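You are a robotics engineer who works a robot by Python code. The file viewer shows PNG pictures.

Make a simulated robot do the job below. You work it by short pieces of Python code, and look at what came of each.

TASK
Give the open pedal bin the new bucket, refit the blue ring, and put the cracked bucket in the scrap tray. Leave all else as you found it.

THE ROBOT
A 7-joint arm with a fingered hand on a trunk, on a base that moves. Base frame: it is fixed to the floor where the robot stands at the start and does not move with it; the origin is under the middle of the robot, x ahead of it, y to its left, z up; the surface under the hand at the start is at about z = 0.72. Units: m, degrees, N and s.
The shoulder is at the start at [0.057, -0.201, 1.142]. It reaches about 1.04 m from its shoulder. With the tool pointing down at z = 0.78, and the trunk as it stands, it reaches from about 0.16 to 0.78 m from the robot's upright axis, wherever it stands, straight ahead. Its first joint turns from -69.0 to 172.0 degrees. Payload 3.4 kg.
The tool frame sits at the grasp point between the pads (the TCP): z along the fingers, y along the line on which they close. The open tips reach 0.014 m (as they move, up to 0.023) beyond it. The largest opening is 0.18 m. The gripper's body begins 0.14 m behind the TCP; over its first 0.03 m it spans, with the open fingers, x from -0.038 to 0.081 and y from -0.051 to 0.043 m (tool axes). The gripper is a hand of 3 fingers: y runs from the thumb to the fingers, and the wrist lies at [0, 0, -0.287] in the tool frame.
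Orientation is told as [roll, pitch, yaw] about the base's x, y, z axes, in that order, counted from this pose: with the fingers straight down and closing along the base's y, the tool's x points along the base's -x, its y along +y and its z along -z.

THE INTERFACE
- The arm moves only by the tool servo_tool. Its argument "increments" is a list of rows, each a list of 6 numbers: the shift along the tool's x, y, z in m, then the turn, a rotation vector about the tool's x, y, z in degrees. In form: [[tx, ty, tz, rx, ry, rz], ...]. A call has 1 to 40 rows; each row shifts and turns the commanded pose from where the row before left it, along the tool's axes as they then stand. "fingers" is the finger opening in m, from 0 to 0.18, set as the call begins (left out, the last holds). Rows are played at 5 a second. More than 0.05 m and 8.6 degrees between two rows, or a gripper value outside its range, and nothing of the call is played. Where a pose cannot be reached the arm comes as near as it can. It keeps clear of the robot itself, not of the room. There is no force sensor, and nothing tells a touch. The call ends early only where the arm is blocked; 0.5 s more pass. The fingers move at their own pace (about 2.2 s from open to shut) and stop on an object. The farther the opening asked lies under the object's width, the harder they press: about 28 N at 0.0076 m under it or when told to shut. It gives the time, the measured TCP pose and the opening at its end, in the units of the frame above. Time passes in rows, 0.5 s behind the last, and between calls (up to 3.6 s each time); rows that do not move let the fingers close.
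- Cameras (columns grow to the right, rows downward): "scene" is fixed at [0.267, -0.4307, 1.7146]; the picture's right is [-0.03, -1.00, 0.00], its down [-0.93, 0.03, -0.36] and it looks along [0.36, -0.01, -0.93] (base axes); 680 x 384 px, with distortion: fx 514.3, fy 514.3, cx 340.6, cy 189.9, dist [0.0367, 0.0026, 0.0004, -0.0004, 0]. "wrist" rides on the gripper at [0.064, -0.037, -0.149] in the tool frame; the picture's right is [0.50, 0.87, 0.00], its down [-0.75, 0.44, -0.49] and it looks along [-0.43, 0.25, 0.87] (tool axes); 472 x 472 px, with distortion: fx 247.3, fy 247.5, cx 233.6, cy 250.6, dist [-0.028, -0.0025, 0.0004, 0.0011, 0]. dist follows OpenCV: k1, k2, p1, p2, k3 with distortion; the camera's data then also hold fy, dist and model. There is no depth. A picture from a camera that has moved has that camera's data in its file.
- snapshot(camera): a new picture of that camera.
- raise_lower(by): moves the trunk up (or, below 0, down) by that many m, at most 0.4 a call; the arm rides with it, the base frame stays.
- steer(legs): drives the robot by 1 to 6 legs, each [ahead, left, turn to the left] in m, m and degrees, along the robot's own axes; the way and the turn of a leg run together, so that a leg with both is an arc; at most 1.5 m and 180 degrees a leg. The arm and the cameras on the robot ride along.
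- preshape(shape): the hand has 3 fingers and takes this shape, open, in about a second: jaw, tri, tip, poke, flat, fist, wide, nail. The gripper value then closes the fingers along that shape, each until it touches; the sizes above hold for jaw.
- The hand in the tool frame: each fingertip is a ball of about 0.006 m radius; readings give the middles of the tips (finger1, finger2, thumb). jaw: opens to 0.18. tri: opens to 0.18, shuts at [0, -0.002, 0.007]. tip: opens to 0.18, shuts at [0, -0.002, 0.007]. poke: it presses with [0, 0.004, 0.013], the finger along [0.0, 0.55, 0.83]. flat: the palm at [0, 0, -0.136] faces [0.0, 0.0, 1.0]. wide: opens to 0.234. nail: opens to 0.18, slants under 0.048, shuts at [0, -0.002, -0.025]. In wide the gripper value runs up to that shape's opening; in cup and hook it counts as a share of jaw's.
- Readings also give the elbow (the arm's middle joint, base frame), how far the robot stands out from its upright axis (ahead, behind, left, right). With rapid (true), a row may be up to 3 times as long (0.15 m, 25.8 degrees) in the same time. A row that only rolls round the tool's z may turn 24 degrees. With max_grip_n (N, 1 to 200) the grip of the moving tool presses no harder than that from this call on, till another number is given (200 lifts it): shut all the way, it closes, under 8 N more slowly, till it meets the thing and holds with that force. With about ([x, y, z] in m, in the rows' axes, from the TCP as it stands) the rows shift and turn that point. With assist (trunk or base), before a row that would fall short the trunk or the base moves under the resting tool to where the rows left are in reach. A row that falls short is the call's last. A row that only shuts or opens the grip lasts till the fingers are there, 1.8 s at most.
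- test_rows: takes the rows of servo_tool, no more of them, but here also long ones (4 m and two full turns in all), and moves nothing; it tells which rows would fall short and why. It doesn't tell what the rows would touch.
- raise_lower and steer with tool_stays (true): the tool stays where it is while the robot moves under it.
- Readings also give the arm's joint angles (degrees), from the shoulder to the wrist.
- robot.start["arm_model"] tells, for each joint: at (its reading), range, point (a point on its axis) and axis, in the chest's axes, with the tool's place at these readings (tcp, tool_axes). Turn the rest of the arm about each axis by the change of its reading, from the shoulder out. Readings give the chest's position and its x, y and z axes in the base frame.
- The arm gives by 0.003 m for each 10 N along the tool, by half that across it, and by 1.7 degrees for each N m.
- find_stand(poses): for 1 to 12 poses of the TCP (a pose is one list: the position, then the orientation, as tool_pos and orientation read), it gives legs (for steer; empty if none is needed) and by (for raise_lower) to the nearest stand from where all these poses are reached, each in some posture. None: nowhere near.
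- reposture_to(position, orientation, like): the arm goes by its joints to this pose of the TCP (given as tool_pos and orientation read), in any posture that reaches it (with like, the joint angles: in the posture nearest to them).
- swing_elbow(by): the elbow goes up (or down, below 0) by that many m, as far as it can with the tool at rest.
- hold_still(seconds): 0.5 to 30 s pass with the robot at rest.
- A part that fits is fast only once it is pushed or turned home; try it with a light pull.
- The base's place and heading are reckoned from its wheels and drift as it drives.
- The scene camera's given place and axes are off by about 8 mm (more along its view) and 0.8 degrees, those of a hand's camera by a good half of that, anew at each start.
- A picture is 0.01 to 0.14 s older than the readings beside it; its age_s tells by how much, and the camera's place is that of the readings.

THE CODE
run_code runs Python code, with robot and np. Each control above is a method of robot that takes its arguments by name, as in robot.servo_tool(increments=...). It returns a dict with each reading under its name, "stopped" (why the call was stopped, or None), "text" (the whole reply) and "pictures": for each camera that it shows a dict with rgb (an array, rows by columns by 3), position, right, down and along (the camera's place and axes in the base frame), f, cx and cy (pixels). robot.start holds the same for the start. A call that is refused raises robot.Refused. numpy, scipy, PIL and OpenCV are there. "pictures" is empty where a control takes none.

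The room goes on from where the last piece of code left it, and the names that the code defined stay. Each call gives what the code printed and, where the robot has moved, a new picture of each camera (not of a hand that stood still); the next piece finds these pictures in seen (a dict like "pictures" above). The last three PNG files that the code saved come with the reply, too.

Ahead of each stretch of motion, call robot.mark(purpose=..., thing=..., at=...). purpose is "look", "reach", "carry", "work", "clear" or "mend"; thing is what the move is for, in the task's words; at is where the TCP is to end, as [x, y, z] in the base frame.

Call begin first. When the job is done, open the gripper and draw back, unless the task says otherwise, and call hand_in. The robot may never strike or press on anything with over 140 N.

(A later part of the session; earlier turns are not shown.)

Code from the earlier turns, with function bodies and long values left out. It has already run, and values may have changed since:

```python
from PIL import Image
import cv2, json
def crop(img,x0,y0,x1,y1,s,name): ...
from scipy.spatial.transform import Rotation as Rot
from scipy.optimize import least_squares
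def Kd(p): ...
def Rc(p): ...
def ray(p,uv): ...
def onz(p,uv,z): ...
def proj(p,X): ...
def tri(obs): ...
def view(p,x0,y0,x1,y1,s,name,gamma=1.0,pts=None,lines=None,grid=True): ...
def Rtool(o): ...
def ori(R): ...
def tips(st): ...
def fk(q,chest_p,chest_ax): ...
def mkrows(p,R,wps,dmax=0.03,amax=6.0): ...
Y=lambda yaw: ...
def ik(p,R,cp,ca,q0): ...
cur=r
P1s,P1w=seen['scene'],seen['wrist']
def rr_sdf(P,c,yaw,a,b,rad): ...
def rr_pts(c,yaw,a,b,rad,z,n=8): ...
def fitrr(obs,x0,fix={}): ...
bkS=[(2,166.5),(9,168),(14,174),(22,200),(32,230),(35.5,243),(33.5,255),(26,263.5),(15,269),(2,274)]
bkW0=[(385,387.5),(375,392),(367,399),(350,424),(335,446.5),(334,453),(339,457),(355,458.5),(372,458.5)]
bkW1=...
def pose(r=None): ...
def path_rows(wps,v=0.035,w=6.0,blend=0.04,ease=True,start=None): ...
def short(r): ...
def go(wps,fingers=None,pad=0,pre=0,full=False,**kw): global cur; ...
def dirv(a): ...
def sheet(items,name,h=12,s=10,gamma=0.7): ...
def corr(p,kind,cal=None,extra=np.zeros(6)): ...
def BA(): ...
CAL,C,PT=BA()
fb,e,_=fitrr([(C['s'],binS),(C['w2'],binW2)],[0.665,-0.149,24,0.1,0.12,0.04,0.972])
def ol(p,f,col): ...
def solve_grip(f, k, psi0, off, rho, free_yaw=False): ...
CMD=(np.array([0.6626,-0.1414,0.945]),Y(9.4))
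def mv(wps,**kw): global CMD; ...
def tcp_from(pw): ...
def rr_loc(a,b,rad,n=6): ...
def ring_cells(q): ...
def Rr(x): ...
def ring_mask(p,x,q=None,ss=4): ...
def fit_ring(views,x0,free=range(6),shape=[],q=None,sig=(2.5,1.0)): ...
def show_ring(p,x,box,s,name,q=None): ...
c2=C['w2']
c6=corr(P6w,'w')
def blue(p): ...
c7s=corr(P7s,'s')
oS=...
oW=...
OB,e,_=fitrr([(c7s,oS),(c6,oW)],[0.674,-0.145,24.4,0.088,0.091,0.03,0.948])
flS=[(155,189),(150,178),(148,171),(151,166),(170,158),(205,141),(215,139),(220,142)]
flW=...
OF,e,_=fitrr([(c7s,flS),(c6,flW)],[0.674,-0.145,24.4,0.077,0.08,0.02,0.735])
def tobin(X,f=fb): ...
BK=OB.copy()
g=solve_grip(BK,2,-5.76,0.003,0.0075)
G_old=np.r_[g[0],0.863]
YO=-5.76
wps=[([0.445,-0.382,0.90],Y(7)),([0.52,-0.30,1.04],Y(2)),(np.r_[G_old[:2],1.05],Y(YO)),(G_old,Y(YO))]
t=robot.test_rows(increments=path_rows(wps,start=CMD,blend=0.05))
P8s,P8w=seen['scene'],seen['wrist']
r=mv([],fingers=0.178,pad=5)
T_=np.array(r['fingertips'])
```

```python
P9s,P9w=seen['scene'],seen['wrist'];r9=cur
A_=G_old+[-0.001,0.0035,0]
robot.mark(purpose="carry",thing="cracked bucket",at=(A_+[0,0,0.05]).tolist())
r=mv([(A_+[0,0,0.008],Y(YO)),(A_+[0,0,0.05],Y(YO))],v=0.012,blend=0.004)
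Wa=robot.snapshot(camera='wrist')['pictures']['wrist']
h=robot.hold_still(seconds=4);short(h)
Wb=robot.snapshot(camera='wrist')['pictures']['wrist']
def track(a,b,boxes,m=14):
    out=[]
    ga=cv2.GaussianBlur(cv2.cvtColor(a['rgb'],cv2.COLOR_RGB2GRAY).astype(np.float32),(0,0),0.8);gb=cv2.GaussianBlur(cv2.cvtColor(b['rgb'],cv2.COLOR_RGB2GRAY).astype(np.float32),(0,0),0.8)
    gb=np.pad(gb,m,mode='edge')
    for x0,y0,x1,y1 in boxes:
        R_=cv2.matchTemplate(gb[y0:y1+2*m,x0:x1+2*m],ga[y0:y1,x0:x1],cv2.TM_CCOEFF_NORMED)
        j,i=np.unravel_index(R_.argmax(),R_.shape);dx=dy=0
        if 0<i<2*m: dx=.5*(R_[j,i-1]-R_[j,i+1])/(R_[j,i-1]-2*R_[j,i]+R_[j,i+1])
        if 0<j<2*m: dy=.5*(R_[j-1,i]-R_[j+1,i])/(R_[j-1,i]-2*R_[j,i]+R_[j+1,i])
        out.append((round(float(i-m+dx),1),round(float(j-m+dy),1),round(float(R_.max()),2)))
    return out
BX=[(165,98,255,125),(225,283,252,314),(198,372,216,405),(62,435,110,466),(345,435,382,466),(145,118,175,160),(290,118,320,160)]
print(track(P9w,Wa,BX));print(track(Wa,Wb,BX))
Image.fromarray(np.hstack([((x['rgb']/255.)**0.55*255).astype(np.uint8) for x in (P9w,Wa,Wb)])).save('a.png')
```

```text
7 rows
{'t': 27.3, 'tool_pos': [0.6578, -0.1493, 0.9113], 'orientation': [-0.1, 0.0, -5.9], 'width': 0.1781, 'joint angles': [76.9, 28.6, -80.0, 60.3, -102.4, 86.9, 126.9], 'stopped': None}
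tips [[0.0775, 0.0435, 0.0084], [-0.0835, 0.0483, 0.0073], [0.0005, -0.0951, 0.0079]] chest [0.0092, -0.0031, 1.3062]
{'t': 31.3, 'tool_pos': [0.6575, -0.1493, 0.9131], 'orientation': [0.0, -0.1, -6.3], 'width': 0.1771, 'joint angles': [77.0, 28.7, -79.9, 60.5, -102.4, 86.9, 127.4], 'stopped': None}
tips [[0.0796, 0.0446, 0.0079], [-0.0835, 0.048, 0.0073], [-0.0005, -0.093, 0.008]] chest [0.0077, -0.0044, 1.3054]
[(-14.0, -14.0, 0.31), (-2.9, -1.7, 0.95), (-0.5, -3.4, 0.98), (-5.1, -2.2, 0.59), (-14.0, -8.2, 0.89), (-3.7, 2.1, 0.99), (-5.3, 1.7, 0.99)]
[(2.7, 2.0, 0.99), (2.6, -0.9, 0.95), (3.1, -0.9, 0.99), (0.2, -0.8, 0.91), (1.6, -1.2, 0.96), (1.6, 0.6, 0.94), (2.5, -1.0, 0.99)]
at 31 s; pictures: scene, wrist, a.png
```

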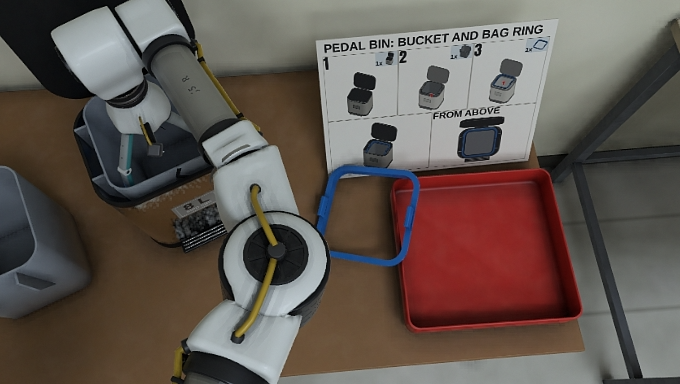

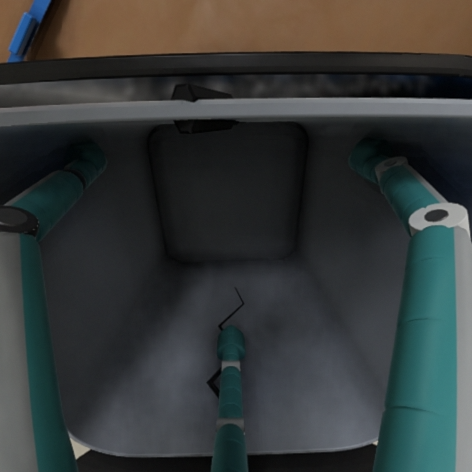

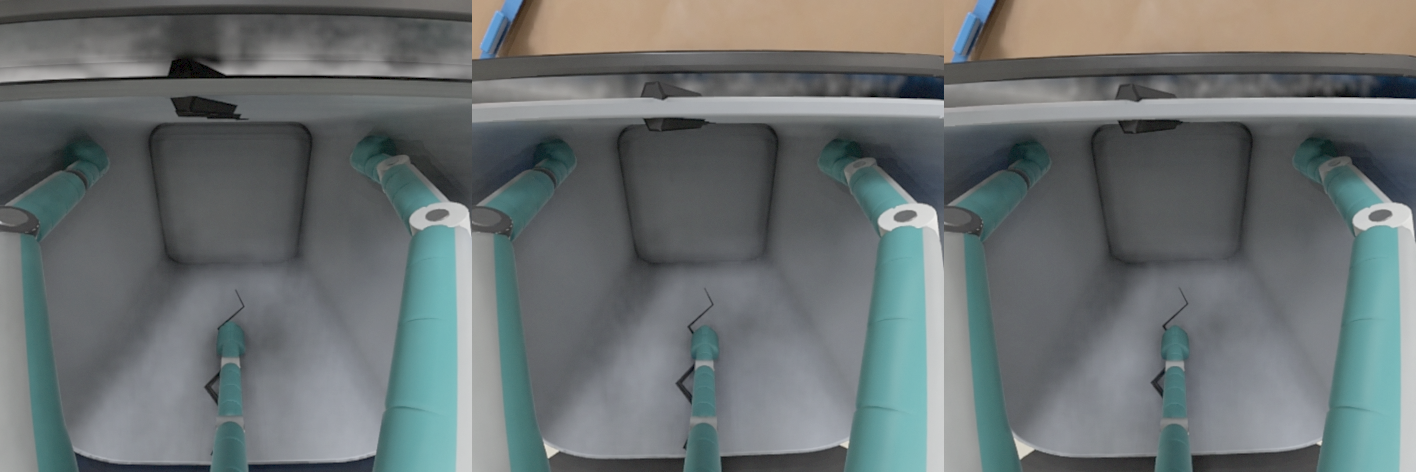

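```python
robot.mark(purpose="carry",thing="cracked bucket",at=(A_+[0,0,0.17]).tolist())
r=mv([(A_+[0,0,0.17],Y(YO))],v=0.025,fingers=0.18)
T_=np.array(r['fingertips']);print(np.hypot(T_[:,0],T_[:,1]))
Wc=robot.snapshot(camera='wrist')['pictures']['wrist']
BX=[(165,102,255,135),(225,283,252,314),(198,366,216,400),(62,425,110,458),(345,425,382,458),(145,125,175,160),(285,125,315,160)]
print(track(Wb,Wc,BX))
Image.fromarray(np.hstack([((x['rgb']/255.)**0.55*255).astype(np.uint8) for x in (Wb,Wc)])).resize((1416,708),Image.LANCZOS).save('a.png')
```

```text
7 rows
{'t': 33.4, 'tool_pos': [0.659, -0.1502, 1.033], 'orientation': [0.0, -0.3, -6.0], 'width': 0.1778, 'joint angles': [86.6, 29.6, -78.9, 63.0, -97.8, 96.1, 128.6], 'stopped': None}
tips [[0.0802, 0.0462, 0.0083], [-0.0862, 0.0494, 0.0069], [-0.0001, -0.0924, 0.0084]] chest [0.0094, -0.0051, 1.306]
[0.0926 0.0994 0.0924]
[(3.4, 5.4, 0.08), (-12.3, -2.3, 0.57), (-11.5, -4.1, 0.85), (-4.2, -14.0, 0.2), (-14.0, -14.0, 0.4), (-14.0, -10.6, 0.21), (3.5, -8.4, 0.05)]
at 33 s; pictures: scene, wrist, a.png
```

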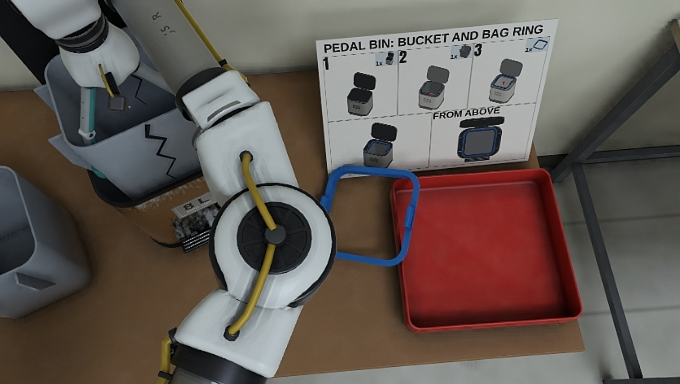

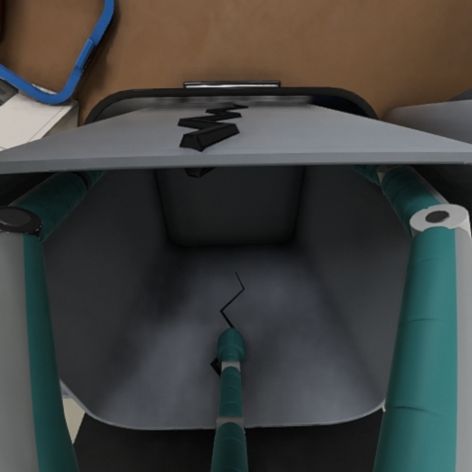

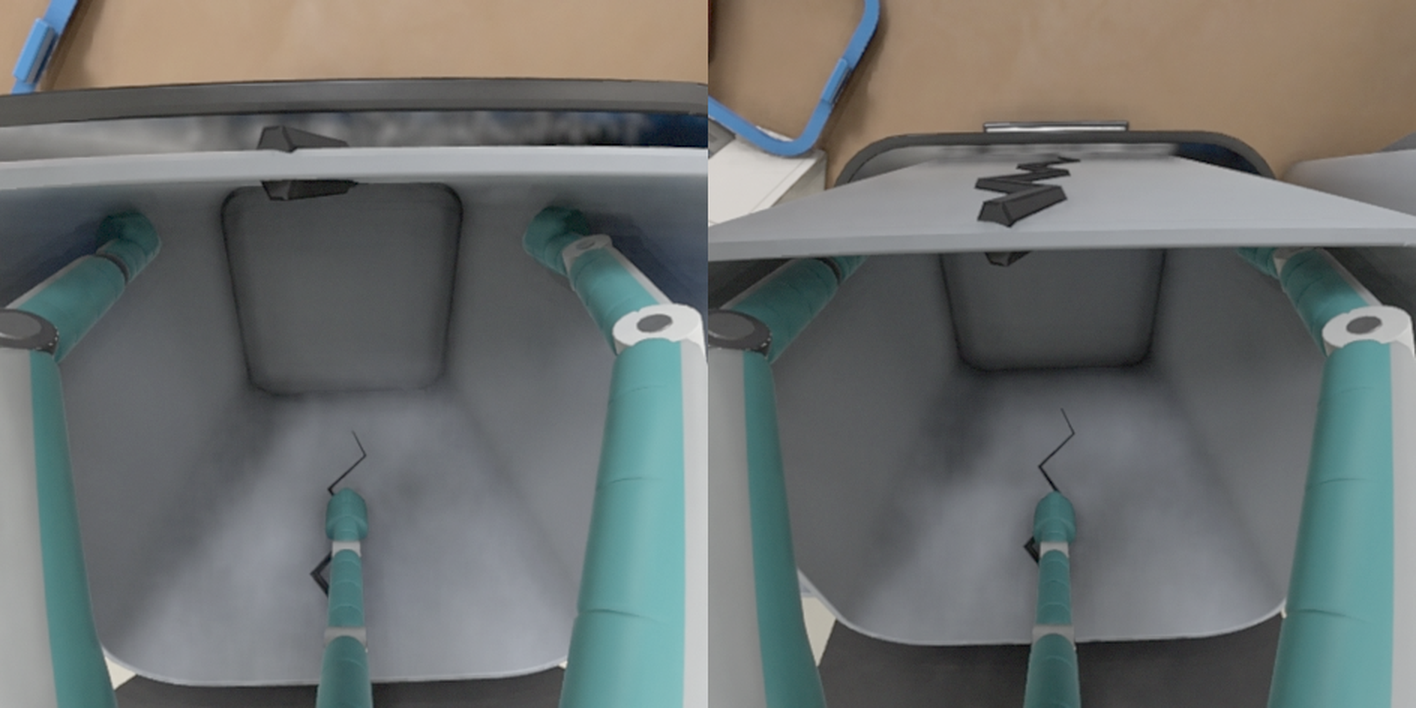

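```python
P10s,P10w=seen['scene'],seen['wrist'];r10=cur
view(P10s,20,30,230,230,6,'a.png',0.6)
view(P10w,0,70,472,450,3,'b.png',0.55)
print(tcp_from(P10w)[0],track(Wc,P10w,[(175,102,255,155),(215,265,252,314),(70,400,120,432)]))
```

```text
[ 0.66   -0.1485  1.0318] [(0.0, 0.0, 1.0), (-0.0, -0.0, 1.0), (-0.0, 0.0, 1.0)]
at 33 s; pictures: a.png, b.png
```

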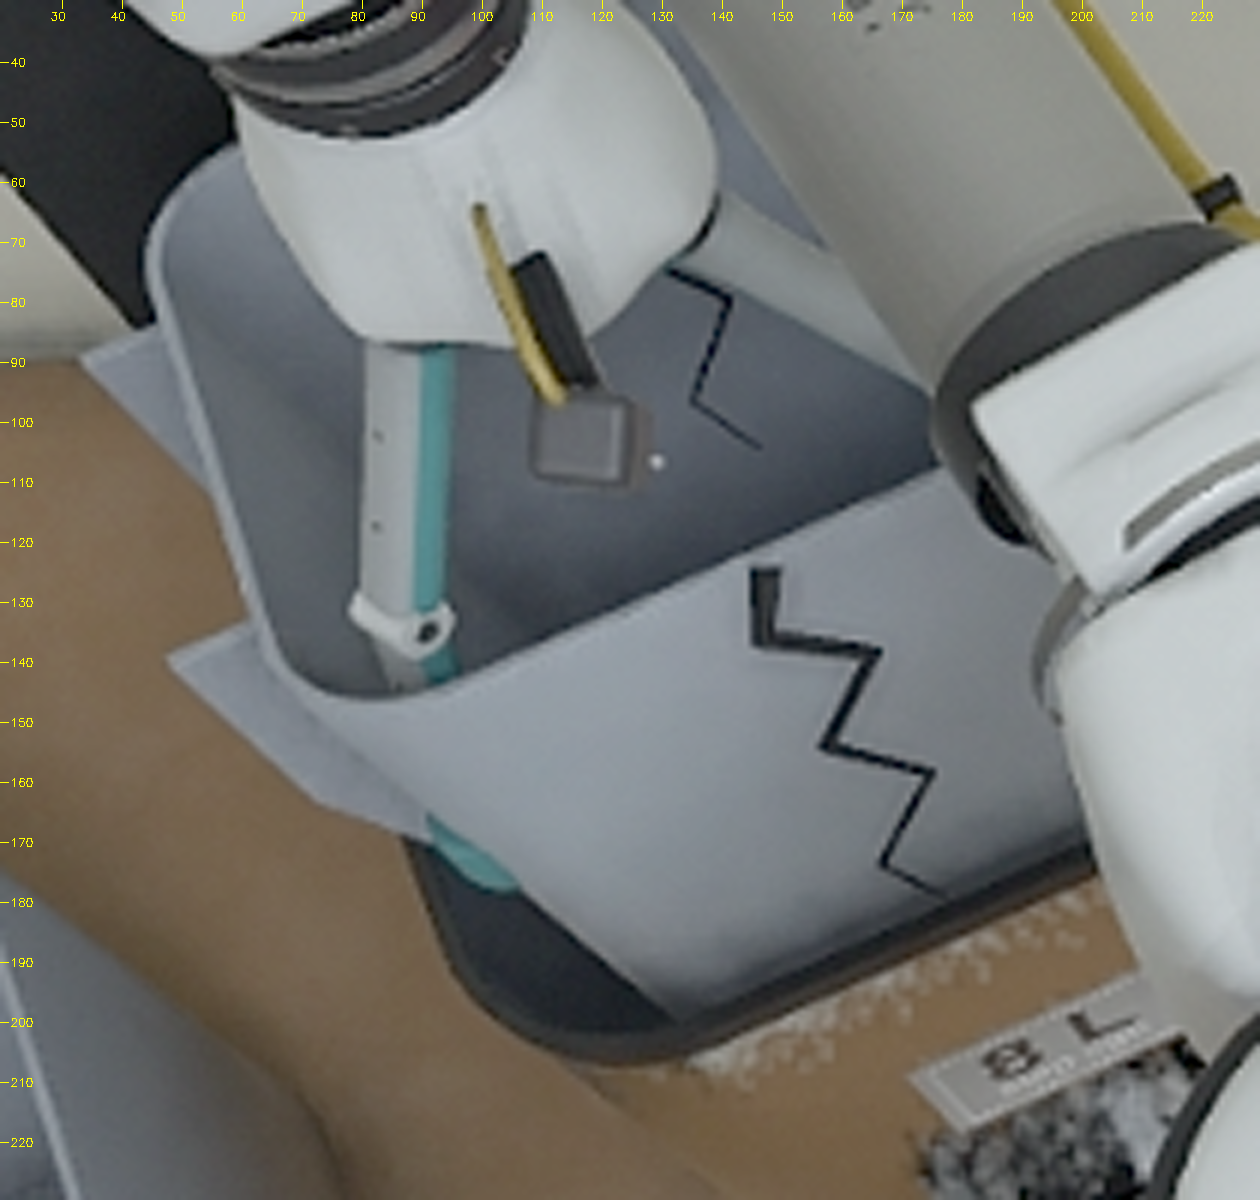

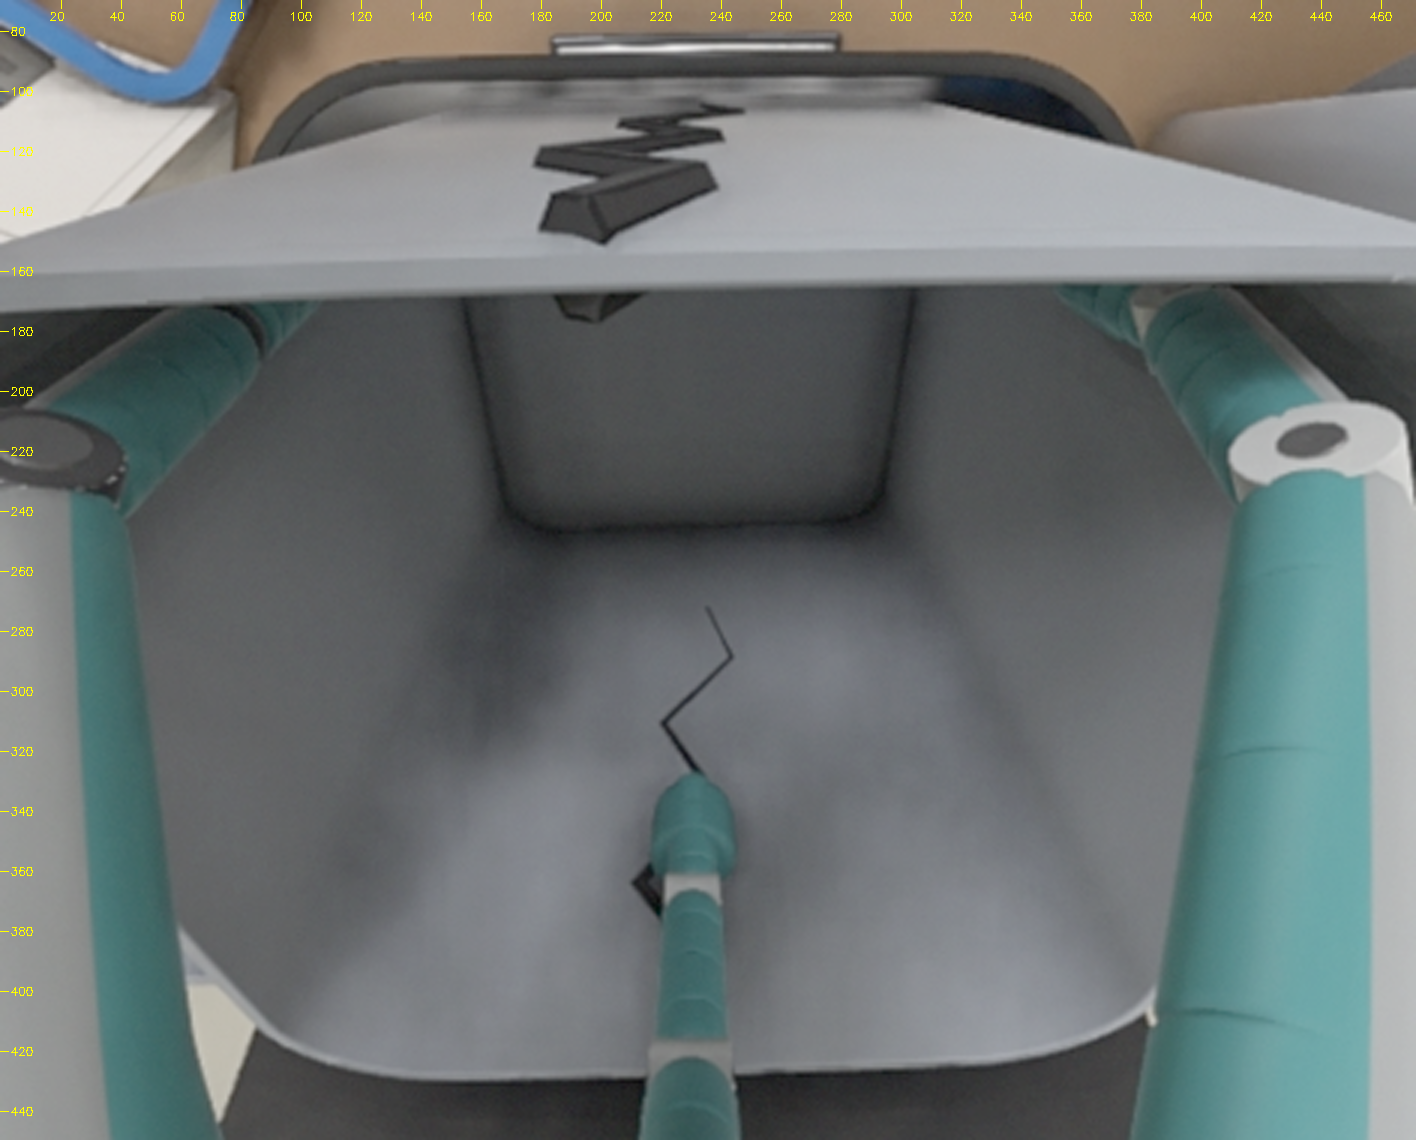

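```python
def fit_bucket(rim,floor,x0,pts=[],dims=(0.0911,0.0934,0.0317),fl=(0.0773,0.079,0.0204,-0.1965),free=range(6),extra=False):
    free=list(free)
    def unp(z):
        x=np.array(x0,float);x[free]=z[:len(free)];return x
    def res(z):
        x=unp(z);R=Rr(x);out=[]
        sc=z[-1] if extra else 1.
        for obs,d,h in ((rim,np.array(dims)*sc,0),(floor,np.array(fl[:3])*sc,fl[3]*sc)):
            M=rr_pts([0,0],0,*d,h,n=10)@R.T+x[:3]
            for p,L in obs:
                ok=((M-p['position'])@p['along'])>0.02
                U=proj(p,M);A=U[:-1];B=U[1:];good=ok[:-1]&ok[1:]&(np.abs(A-236).max(1)<700)&(np.abs(B-236).max(1)<700);A=A[good];B=B[good];D=B-A
                for uv in L:
                    t=np.clip(((uv-A)*D).sum(1)/(D*D).sum(1),0,1);E=A+D*t[:,None]-uv;n=np.linalg.norm(E,axis=1);k=n.argmin()
                    out.append(n[k]*np.sign(D[k,0]*E[k,1]-D[k,1]*E[k,0]))
        for p,uv,Xl in pts: out+=list(proj(p,R@(np.array(Xl)*sc)+x[:3])[0]-uv)
        return np.array(out)
    z0=list(np.array(x0,float)[free])+([1.] if extra else [])
    s=least_squares(res,z0,loss='soft_l1',x_scale=list(np.array([.001,.001,.001,.5,.5,.5])[free])+([.01] if extra else []))
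    return unp(s.x),round(float(np.sqrt(np.mean(s.fun**2))),2),(s.x[-1] if extra else 1.)
c10s=corr(P10s,'s');c10w=corr(P10w,'w')
rimS=[(57,55),(49,62),(45.3,72),(48,86),(54,106),(61,130),(67,141),(76,146),(88,145.5),(110,137),(140,124),(172,109.5)]
rimW=[(20,166),(100,163),(160,161),(300,158),(400,157.5),(460,157.5),(64,386),(80,406),(100,421),(130,428.5),(190,428.5),(260,426.5),(320,425),(350,420),(375,407)]
flW=[(157,180),(162,210),(167,235),(180,245),(230,245),(280,243),(293,236),(299,205),(303,175)]
X0b=np.array([0.6732,-0.1448,0.9478,0,0,24.4])
loc=lambda X:Rr(X0b).T@(X-X0b[:3])
pts=[(c10w,(243.5,288.5),loc(PT['c5'])),(c10w,(220.5,310.5),loc(PT['c4'])),(c10s,(135.3,96.5),loc(PT['c5'])),(c10s,(141.5,80),loc(PT['c4']))]
XB,e,_=fit_bucket([(c10s,rimS),(c10w,rimW)],[(c10w,flW)],[0.685,-0.14,1.105,0,7,24.4],pts);print(XB,e)
print('tips in bucket frame',(tips(cur)-XB[:3])@Rr(XB))
print('tips at grip',(tips(r9)-np.r_[OB[:2],0.9478])@Rr(X0b))
for nm,l in dict(backrim=[0.0925,0,0],frontfoot=[-0.081,0,-0.2],backfoot=[0.081,0,-0.2]).items(): print(nm,tobin(Rr(XB)@l+XB[:3]))
# lid: its edges as seen in several views, taken to lie in one plane
lidobs=[(C['s'],[(195,30),(190,50),(178,61),(100,96),(75,98),(55,92),(40,81),(20,58),(2,37),(188,12)]),(c2,[(100,283),(130,274.3),(160,278),(60,335),(70,312),(290,325),(303,350),(318,440),(280,308)]),(C['w1'],[(115,396),(135,384.5),(170,385.5),(205,387.5),(100,415),(88,460)])]
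def lres(z):
    u0,lean,hw,z0,rad,v0=z;out=[]
    U=dirv(fb[2]);Vv=dirv(fb[2]+90);up=np.array([0,0,1.])*np.cos(np.radians(lean))+U*np.sin(np.radians(lean));n=np.cross(Vv,up);O=np.r_[fb[:2],0.975]+U*u0
    for p,L in lidobs:
        for uv in L:
            o,v=ray(p,uv);X=o+v*((O-o)@n)/(v@n)-O
            out.append(rr_sdf(np.array([[X@Vv-v0,X@up-z0-0.105]]),[0,0],0,hw,0.105,rad)[0]*1000)
    return np.array(out)
s=least_squares(lres,[0.11,5,0.12,0.01,0.05,0],loss='soft_l1',x_scale=[.001,1,.001,.001,.001,.001]);print(s.x,s.fun.round(1))
```

```text
[ 0.6847 -0.138   1.1045 -1.0048  7.9747 24.6984] 0.96
tips in bucket frame [[-0.062   0.0819 -0.0883]
 [ 0.081  -0.0007 -0.0674]
 [-0.0637 -0.0782 -0.091 ]]
tips at grip [[-0.0623  0.0821 -0.0929]
 [ 0.0762  0.0022 -0.0941]
 [-0.0613 -0.0768 -0.0942]]
backrim [0.1037 0.0011 1.0917]
frontfoot [-0.0959 -0.0027  0.9177]
backfoot [ 0.0646 -0.0025  0.8952]
[ 0.1042 14.0436  0.1241  0.002   0.0599 -0.0018] [ 1.   0.3 -0.7  4.8  0.5 -1.6 -1.1 -0.3  0.   0.4 -0.3 -0.3 -0.8 -3.4
  0.1 -2.9  1.5  4.1  3.6 -0.1  0.5 -0.2 -0.2  2.9 -1.9]
at 33 s; pictures: none, as the robot has not moved
```

```python
PIV=np.array([0.040,-0.0231,0.008])
def hand_at(piv,yaw_b,lean):
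    # piv: world place of the two holding tips' middle; yaw_b: bucket's heading; lean: hand's lean towards the bucket's front
    R=Rot.from_rotvec(-np.radians(lean)*dirv(yaw_b+90)).as_matrix()@Y(yaw_b-30)
    return np.array(piv)-R@PIV,R
piv0=CMD[0]+CMD[1]@PIV;print(piv0,tobin(piv0))
YB=YO+30
wps=[hand_at(piv0+[0,0,0.015*k/3],YB,18*k/3) for k in (1,2,3)]
t=robot.test_rows(increments=path_rows(wps,start=CMD,w=3,blend=0));print(t['text'])
robot.mark(purpose="mend",thing="cracked bucket",at=wps[-1][0].tolist())
r=mv(wps,w=3,blend=0)
T_=np.array(r['fingertips']);print(np.hypot(T_[:,0],T_[:,1]))
```

```text
[ 0.6172 -0.168   1.025 ] [-0.0618  0.0019  1.025 ]
every row is in reach
fingertips at the last pose, as now bent (base frame): [[0.583, -0.095, 1.04], [0.742, -0.112, 1.086], [0.649, -0.241, 1.039]]
8 rows
{'t': 35.4, 'tool_pos': [0.6554, -0.1508, 1.0603], 'orientation': [9.0, -15.2, -7.1], 'width': 0.1772, 'joint angles': [84.4, 42.3, -74.5, 84.5, -101.3, 83.8, 136.7], 'stopped': None}
tips [[0.0802, 0.0462, 0.0083], [-0.0819, 0.0473, 0.007], [-0.0001, -0.0924, 0.0084]] chest [0.0077, -0.0064, 1.3056]
[0.0926 0.0946 0.0924]
at 35 s; pictures: scene, wrist
```

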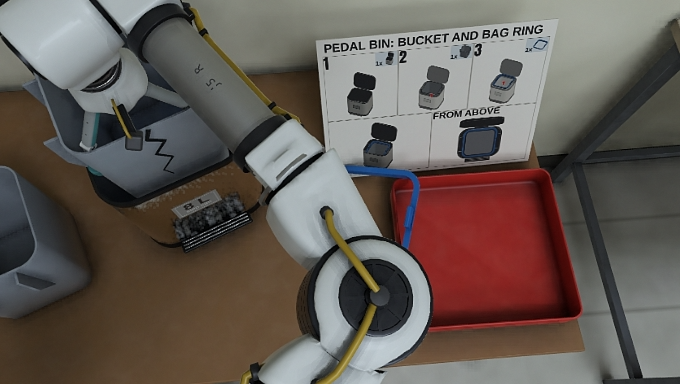

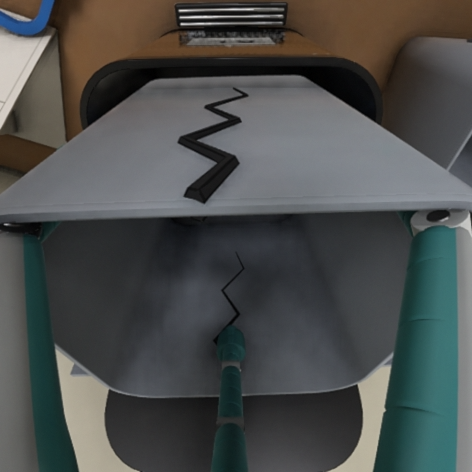

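```python
P11s,P11w=seen['scene'],seen['wrist'];r11=cur
h=robot.hold_still(seconds=3);short(h)
Wd_=robot.snapshot(camera='wrist')['pictures']['wrist'];Sd_=robot.snapshot(camera='scene')['pictures']['scene']
print(track(P11w,Wd_,[(175,130,245,205),(215,250,252,314),(70,360,130,400),(340,355,385,395),(200,82,255,125)]))
view(Sd_,10,40,250,230,5.5,'a.png',0.6)
view(Wd_,0,40,472,420,3,'b.png',0.55)
```

```text
{'t': 38.4, 'tool_pos': [0.6554, -0.151, 1.0604], 'orientation': [9.0, -15.2, -7.1], 'width': 0.1772, 'joint angles': [84.4, 42.3, -74.5, 84.5, -101.2, 83.8, 136.7], 'stopped': None}
tips [[0.0802, 0.0462, 0.0083], [-0.0819, 0.0473, 0.007], [-0.0001, -0.0924, 0.0084]] chest [0.0078, -0.0064, 1.3056]
[(0.0, 0.0, 1.0), (-0.0, -0.0, 1.0), (0.3, 0.1, 1.0), (0.4, -0.1, 1.0), (0.0, -0.0, 1.0)]
at 38 s; pictures: scene, wrist, a.png, b.png
```

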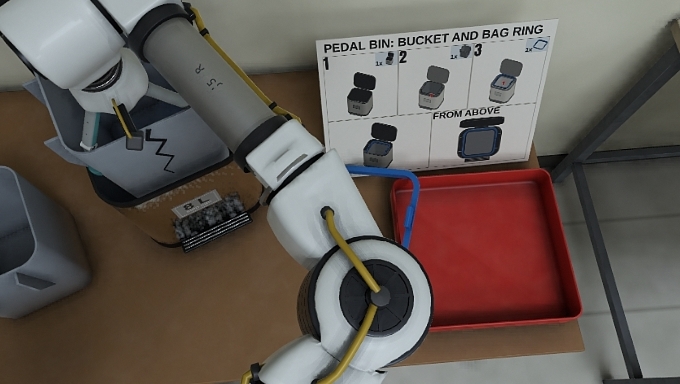

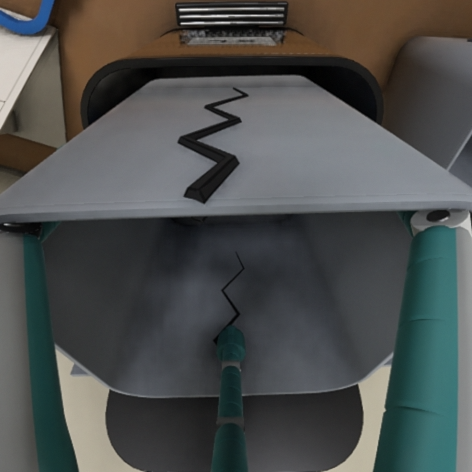

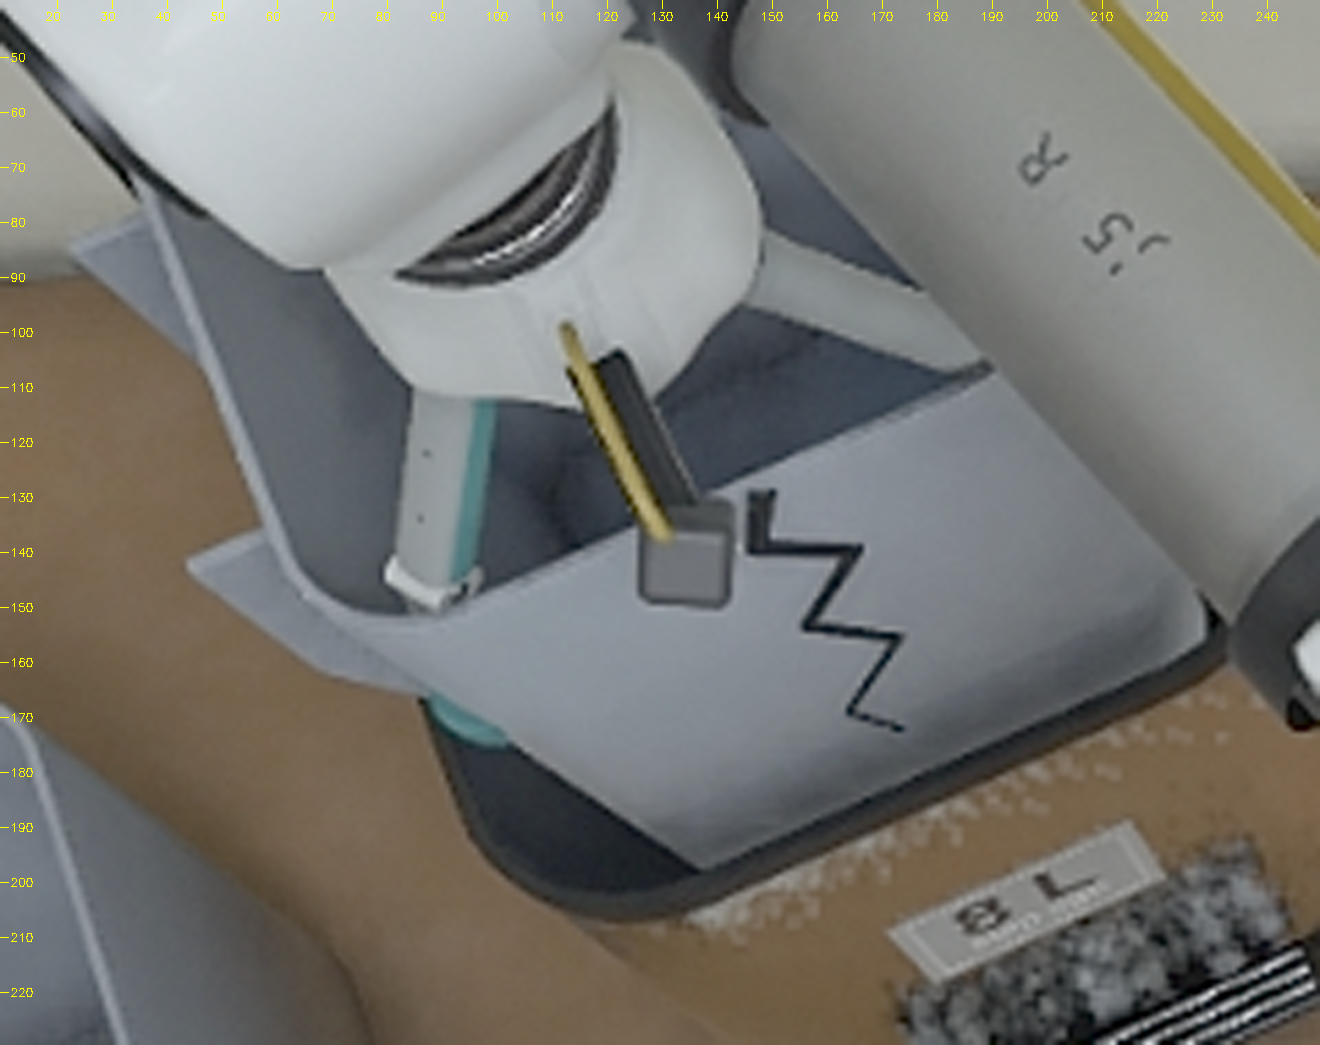

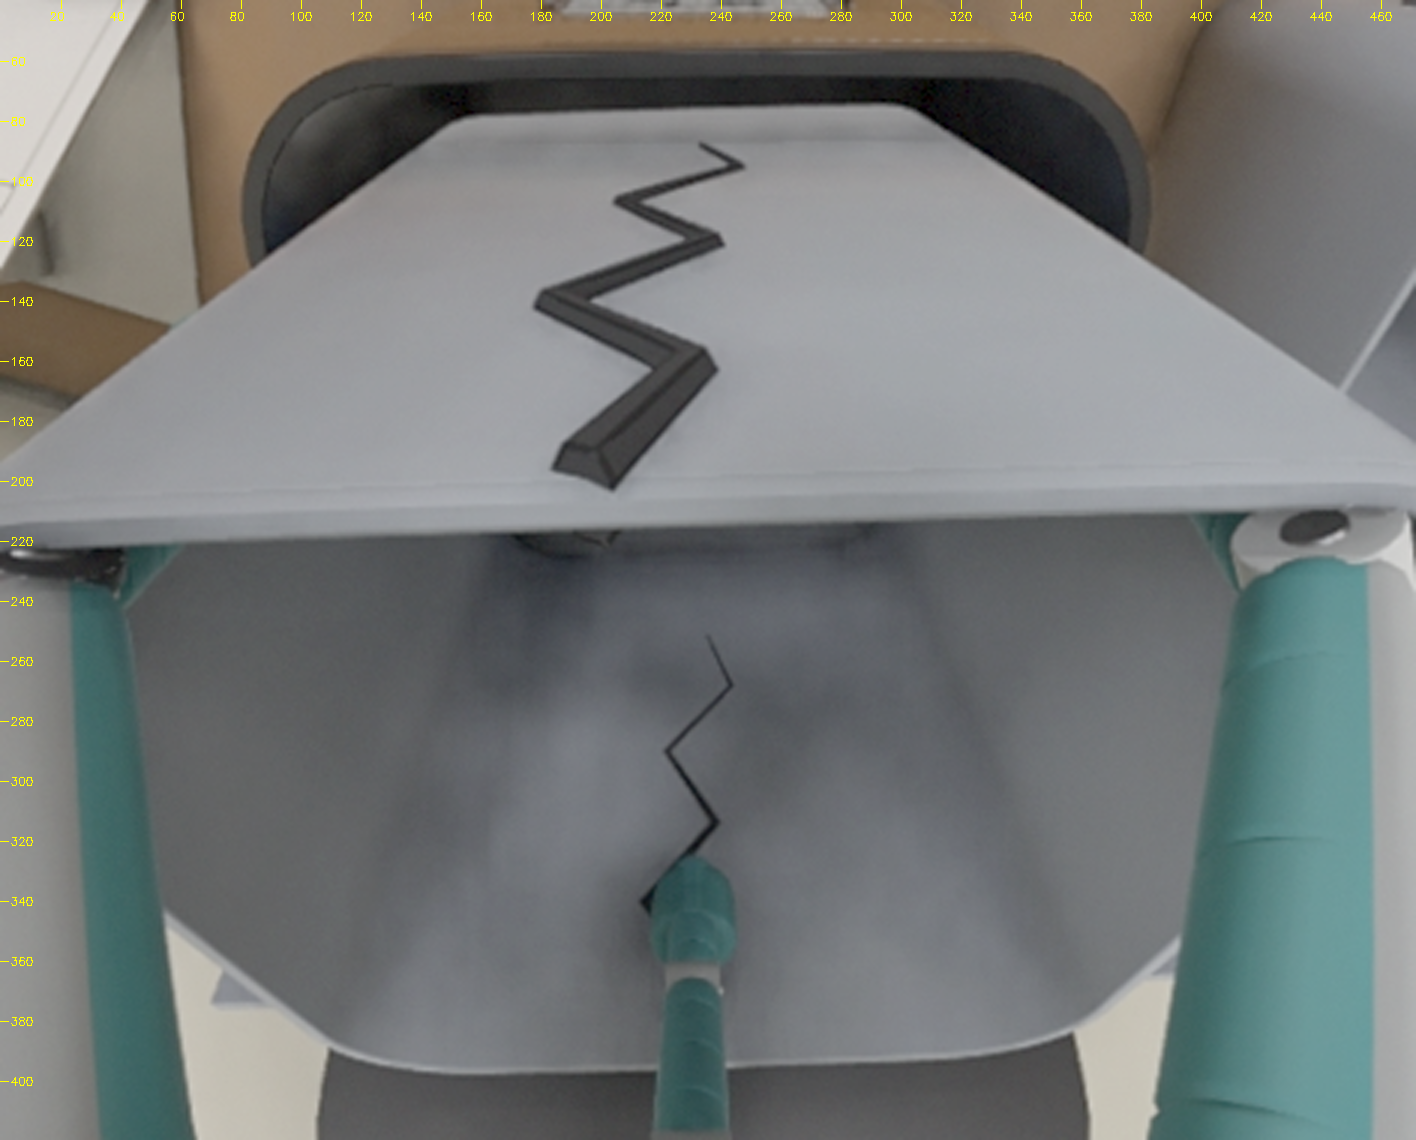

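```python
c11s=corr(Sd_,'s');c11w=corr(Wd_,'w')
rimS=[(36.5,77),(43,95),(52,121),(60,140),(66,148),(76,152),(88,151),(110,142.5),(160,120.5),(185,109.5)]
rimW=[(70,217),(120,215.5),(260,211),(330,209),(400,207),(60,348),(90,373),(110,389),(135,396),(170,397),(260,394.5),(310,392.5),(340,388.5),(360,381),(385,359)]
pts=[(c11w,(243.5,268),loc(PT['c5'])),(c11w,(222,290),loc(PT['c4'])),(c11w,(238.5,314),loc(PT['c3'])),(c11w,(214,340.5),loc(PT['c2']))]
XB,e,_=fit_bucket([(c11s,rimS),(c11w,rimW)],[],[0.675,-0.145,1.125,0,0,24.4],pts);print(XB,e)
print('tips in bucket frame',(tips(cur)-XB[:3])@Rr(XB))
# foot of the front wall, to get the bucket's height
Rb=Rr(XB)
for uv in [(170,77.5),(230,75.5),(285,73.8)]:
    o,v=ray(c11w,uv);ol_=(o-XB[:3])@Rb;vl=v@Rb
    # front wall: u=-(0.0926+0.063*z)
    t=(-0.0926-0.063*ol_[2]-ol_[0])/(vl[0]+0.063*vl[2]);print('foot',ol_+vl*t)
print(tri([(c11s,(137.5,198)),(c11w,(302,74.5))]))
view(P8s,380,155,600,345,6,'a.png',0.7)
view(P1w,0,0,120,240,5,'b.png',0.7)
```

```text
[ 0.6724 -0.1427  1.1271 -1.6032 -1.0714 24.8364] 1.0
tips in bucket frame [[-0.0611  0.0828 -0.0854]
 [ 0.0726 -0.0001 -0.0463]
 [-0.0629 -0.0773 -0.0898]]
foot [-0.0761 -0.0613 -0.2619]
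foot [-0.076   0.0031 -0.2629]
foot [-0.0757  0.0634 -0.2676]
(array([ 0.567 , -0.1251,  0.9543]), [0.007961722598023954, 0.007961722598023935])
at 38 s; pictures: a.png, b.png
```

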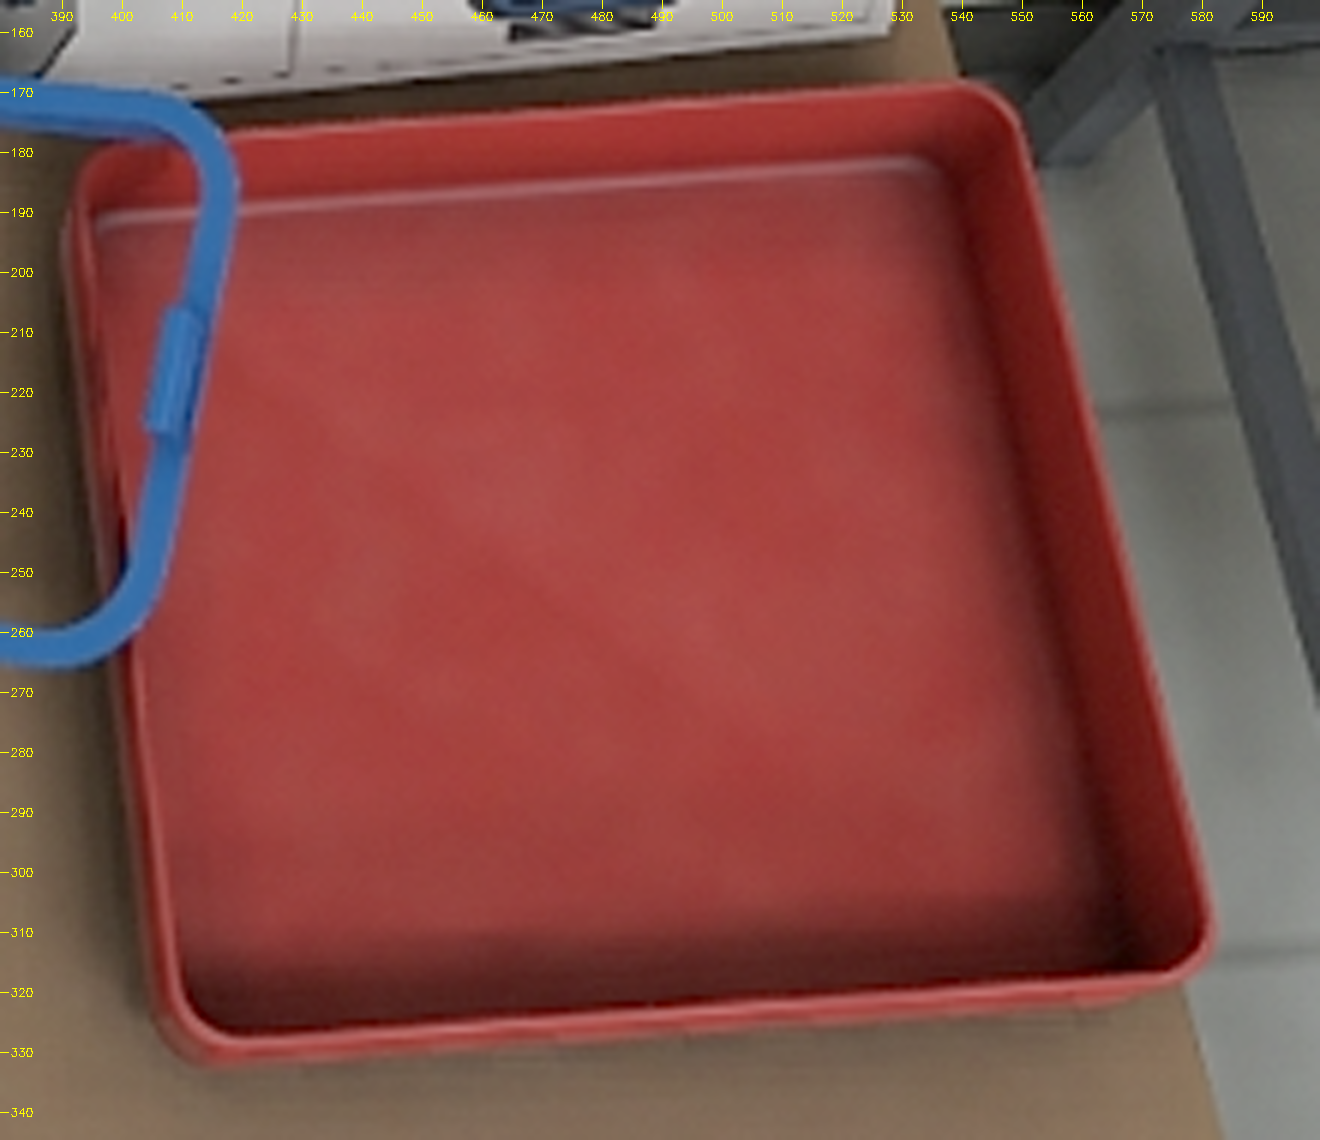

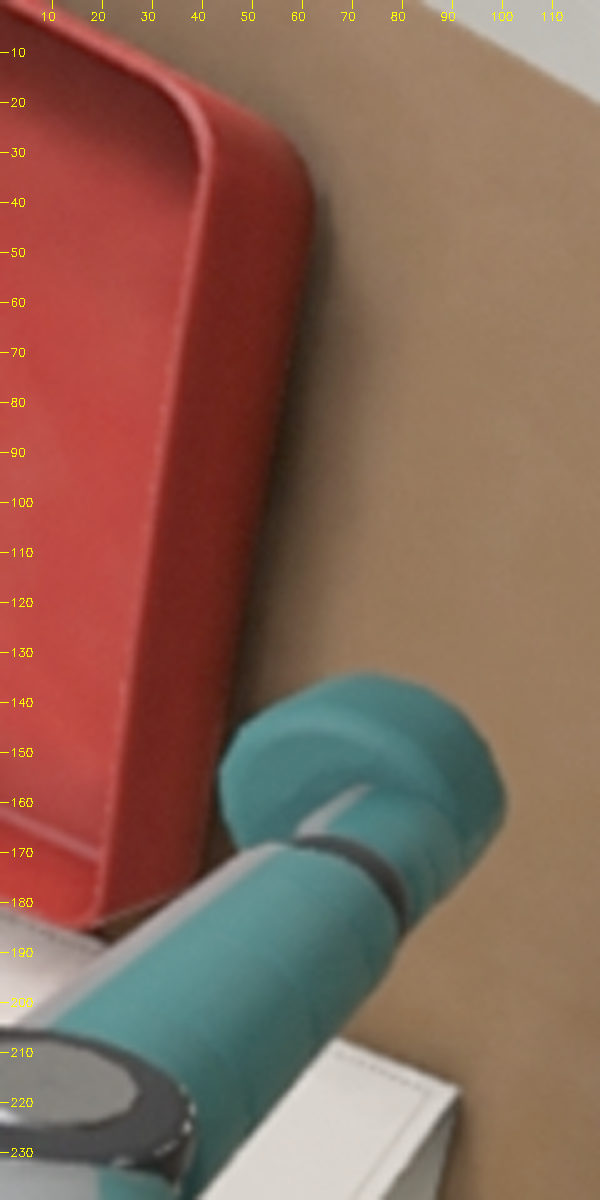

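```python
trS=[(392.8,190),(395,215),(400,260),(406,295),(409,321),(413,327),(420,328),(480,323.5),(560,317.5),(575,316),(581,311),(580,301),(565,240),(551,180),(547,172),(540,168.5),(500,171),(430,176),(398,180)]
trW=[(10,3),(28,14),(37,20),(41,30),(39,45),(31,95),(23,155),(20,180)]
TR,e,_=fitrr([(C['s'],trS),(C['w1'],trW)],[0.52,-0.70,3,0.15,0.15,0.02,0.77]);print('tray',TR,e)
print([onz(C['s'],uv,0.724) for uv in [(400,191),(530,181.5),(540,200),(565,300)]])
print(fitrr([(C['s'],bkS),(C['w1'],bkW1),(C['w0'],bkW0)],[0.54,0.18,24,0.092,0.09,0.03,0.95],fix=dict(a=0.0934,b=0.0911))[:2])
# sign corners
print('sign top', tri([(C['s'],(316,42)),(C['w1'],(45,276))]))
def BinHand(r=None):
    p,R=pose(r);return R.T@(XB[:3]-p),R.T@Rr(XB)
bp,bR=BinHand(r11);print(bp,ori(pose(r11)[1]),ori(CMD[1]),CMD[0])
bp=CMD[1].T@(XB[:3]-CMD[0]);bR=CMD[1].T@Rr(XB)
def hand_for(c,yaw,level=1.0):
    Rb=Rot.from_euler('xyz',[XB[3]*(1-level),XB[4]*(1-level),yaw],degrees=True).as_matrix();R=Rb@bR.T
    return np.array(c)-R@bp,R
DST=np.r_[TR[0]-0.005,TR[1]-0.022,0.724+0.216]
wps=[hand_for([0.6724,-0.1427,1.235],24.8,0.5),hand_for([0.55,-0.42,1.225],15),hand_for(np.r_[DST[:2],1.12],TR[2]),hand_for(DST+[0,0,0.02],TR[2])]
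for w in wps: print(w[0],ori(w[1]))
rows=path_rows(wps,start=CMD,v=0.03,blend=0.04);print(len(rows))
print(robot.test_rows(increments=rows)['text'])
q=np.array(cur['joint angles'])
for w in wps:
    q,e=ik(w[0],w[1],cur['chest position'],cur['chest axes'],q);print(q.round(0),round(e,3),fk(q,cur['chest position'],cur['chest axes'])[2][3],fk(q,cur['chest position'],cur['chest axes'])[2][5])
```

```text
tray [ 0.5123 -0.6983  1.9228  0.143   0.1542  0.0176  0.7812] 0.90938965065646
[array([ 0.6463, -0.5624,  0.724 ]), array([ 0.6553, -0.8323,  0.724 ]), array([ 0.6139, -0.8453,  0.724 ]), array([ 0.4118, -0.8545,  0.724 ])]
(array([ 0.5281,  0.1517, 24.94  ,  0.0934,  0.0911, -0.0522,  0.9335]), np.float64(4.010091949284679))
sign top (array([ 0.8844, -0.4291,  0.8178]), [0.061663551970125366, 0.06166355197012548])
[-0.0328  0.0194 -0.058 ] [  9.  -15.2  -7.1] [  9.2276 -15.5225  -7.0203] [ 0.655  -0.151   1.0619]
[ 0.6541 -0.1504  1.1699] [  9.6392 -14.6441  -7.1526]
[ 0.5298 -0.4237  1.1602] [ 10.0476 -13.765  -17.049 ]
[ 0.4867 -0.7193  1.0552] [ 10.0476 -13.765  -30.1263]
[ 0.4867 -0.7193  0.8952] [ 10.0476 -13.765  -30.1263]
32
every row is in reach
fingertips at the last pose, as now bent (base frame): [[0.442, -0.641, 0.877], [0.58, -0.719, 0.917], [0.447, -0.8, 0.872]]
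[ 93.  40. -71.  79. -96.  93. 134.] 0.0 [ 0.3373 -0.4265  1.3276] [ 0.5771 -0.1891  1.4439]
[ 90.  77. -70.  92. -88.  92. 121.] 0.0 [ 0.1366 -0.5713  1.315 ] [ 0.4508 -0.4519  1.4349]
[ 80.  87. -76.  57. -82.  79.  89.] 0.0 [ 0.0782 -0.5844  1.3036] [ 0.4034 -0.7289  1.3299]
[ 63.  83. -85.  54. -67.  57.  82.] 0.0 [ 0.0948 -0.5801  1.2714] [ 0.4034 -0.7289  1.1699]
at 38 s; pictures: scene, wrist
```

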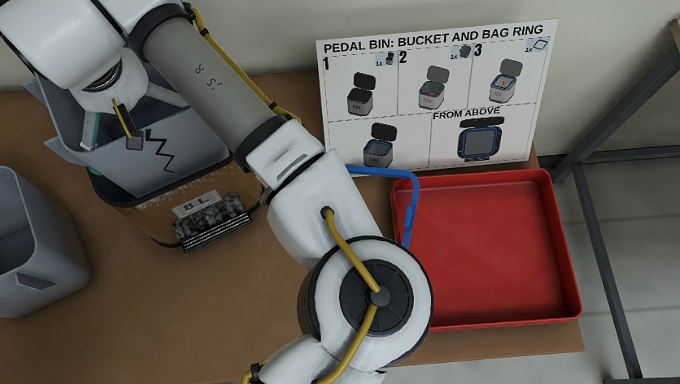

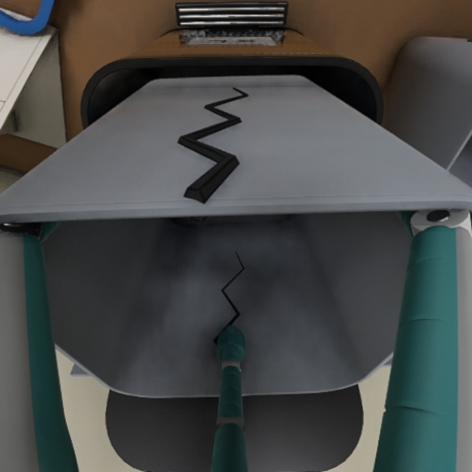

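```python
robot.mark(purpose="carry",thing="cracked bucket",at=(wps[-1][0]-[0,0,0.02]).tolist())
r=mv(wps,v=0.03,blend=0.04)
T_=np.array(r['fingertips']);print(np.hypot(T_[:,0],T_[:,1]))
```

```text
32 rows
{'t': 45.4, 'tool_pos': [0.4864, -0.7207, 0.8945], 'orientation': [10.1, -13.9, -30.2], 'width': 0.1777, 'joint angles': [59.9, 84.1, -80.6, 56.3, -69.0, 57.0, 84.1], 'stopped': None}
tips [[0.0815, 0.0479, 0.0079], [-0.0819, 0.0473, 0.007], [0.0, -0.0914, 0.0095]] chest [0.0057, -0.0103, 1.3057]
[0.0945 0.0946 0.0914]
at 45 s; pictures: scene, wrist
```

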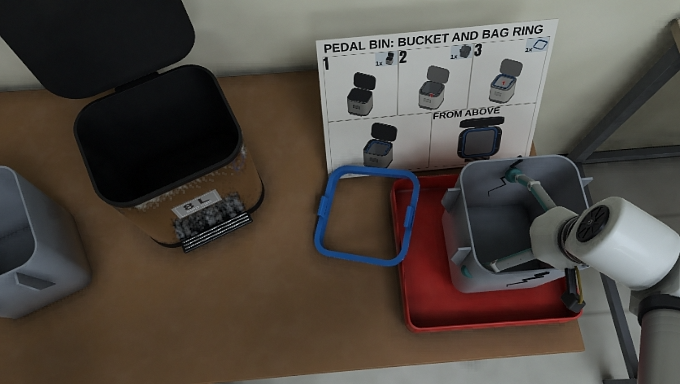

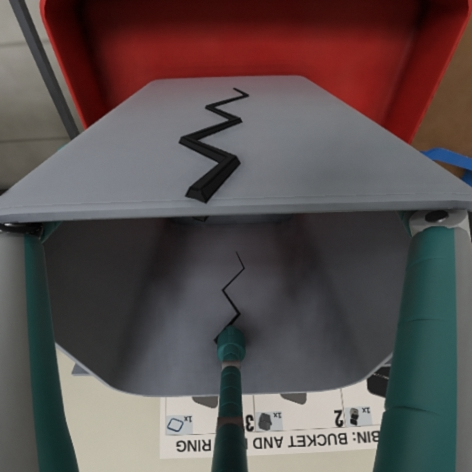

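```python
P12s,P12w=seen['scene'],seen['wrist'];r12=cur
c12s=corr(P12s,'s');c12w=corr(P12w,'w')
print(track(Wd_,P12w,[(175,130,245,205),(215,250,252,314),(70,360,130,400),(340,355,385,395),(200,82,255,125)]))
tp,tR=tcp_from(P12w);Xb=np.r_[tp+tR@bp,Rot.from_matrix(tR@bR).as_euler('xyz',degrees=True)];print(Xb)
def bl(p,x,a,b,rad,h,col): return (proj(p,rr_pts([0,0],0,a,b,rad,h)@Rr(x).T+x[:3]),col)
view(c12s,425,140,610,310,7,'a.png',0.6,lines=[bl(c12s,Xb,.0911,.0934,.0317,0,(255,255,0))])
view(P12s,60,50,280,260,5,'b.png',0.35)
```

```text
[(1.4, 0.1, 0.99), (0.5, -0.5, 0.77), (-9.1, -11.7, 0.8), (-14.0, 9.3, 0.48), (0.8, 0.2, 0.97)]
[ 0.5083 -0.7194  0.9587 -0.1886 -0.0353  1.9195]
at 45 s; pictures: a.png, b.png
```

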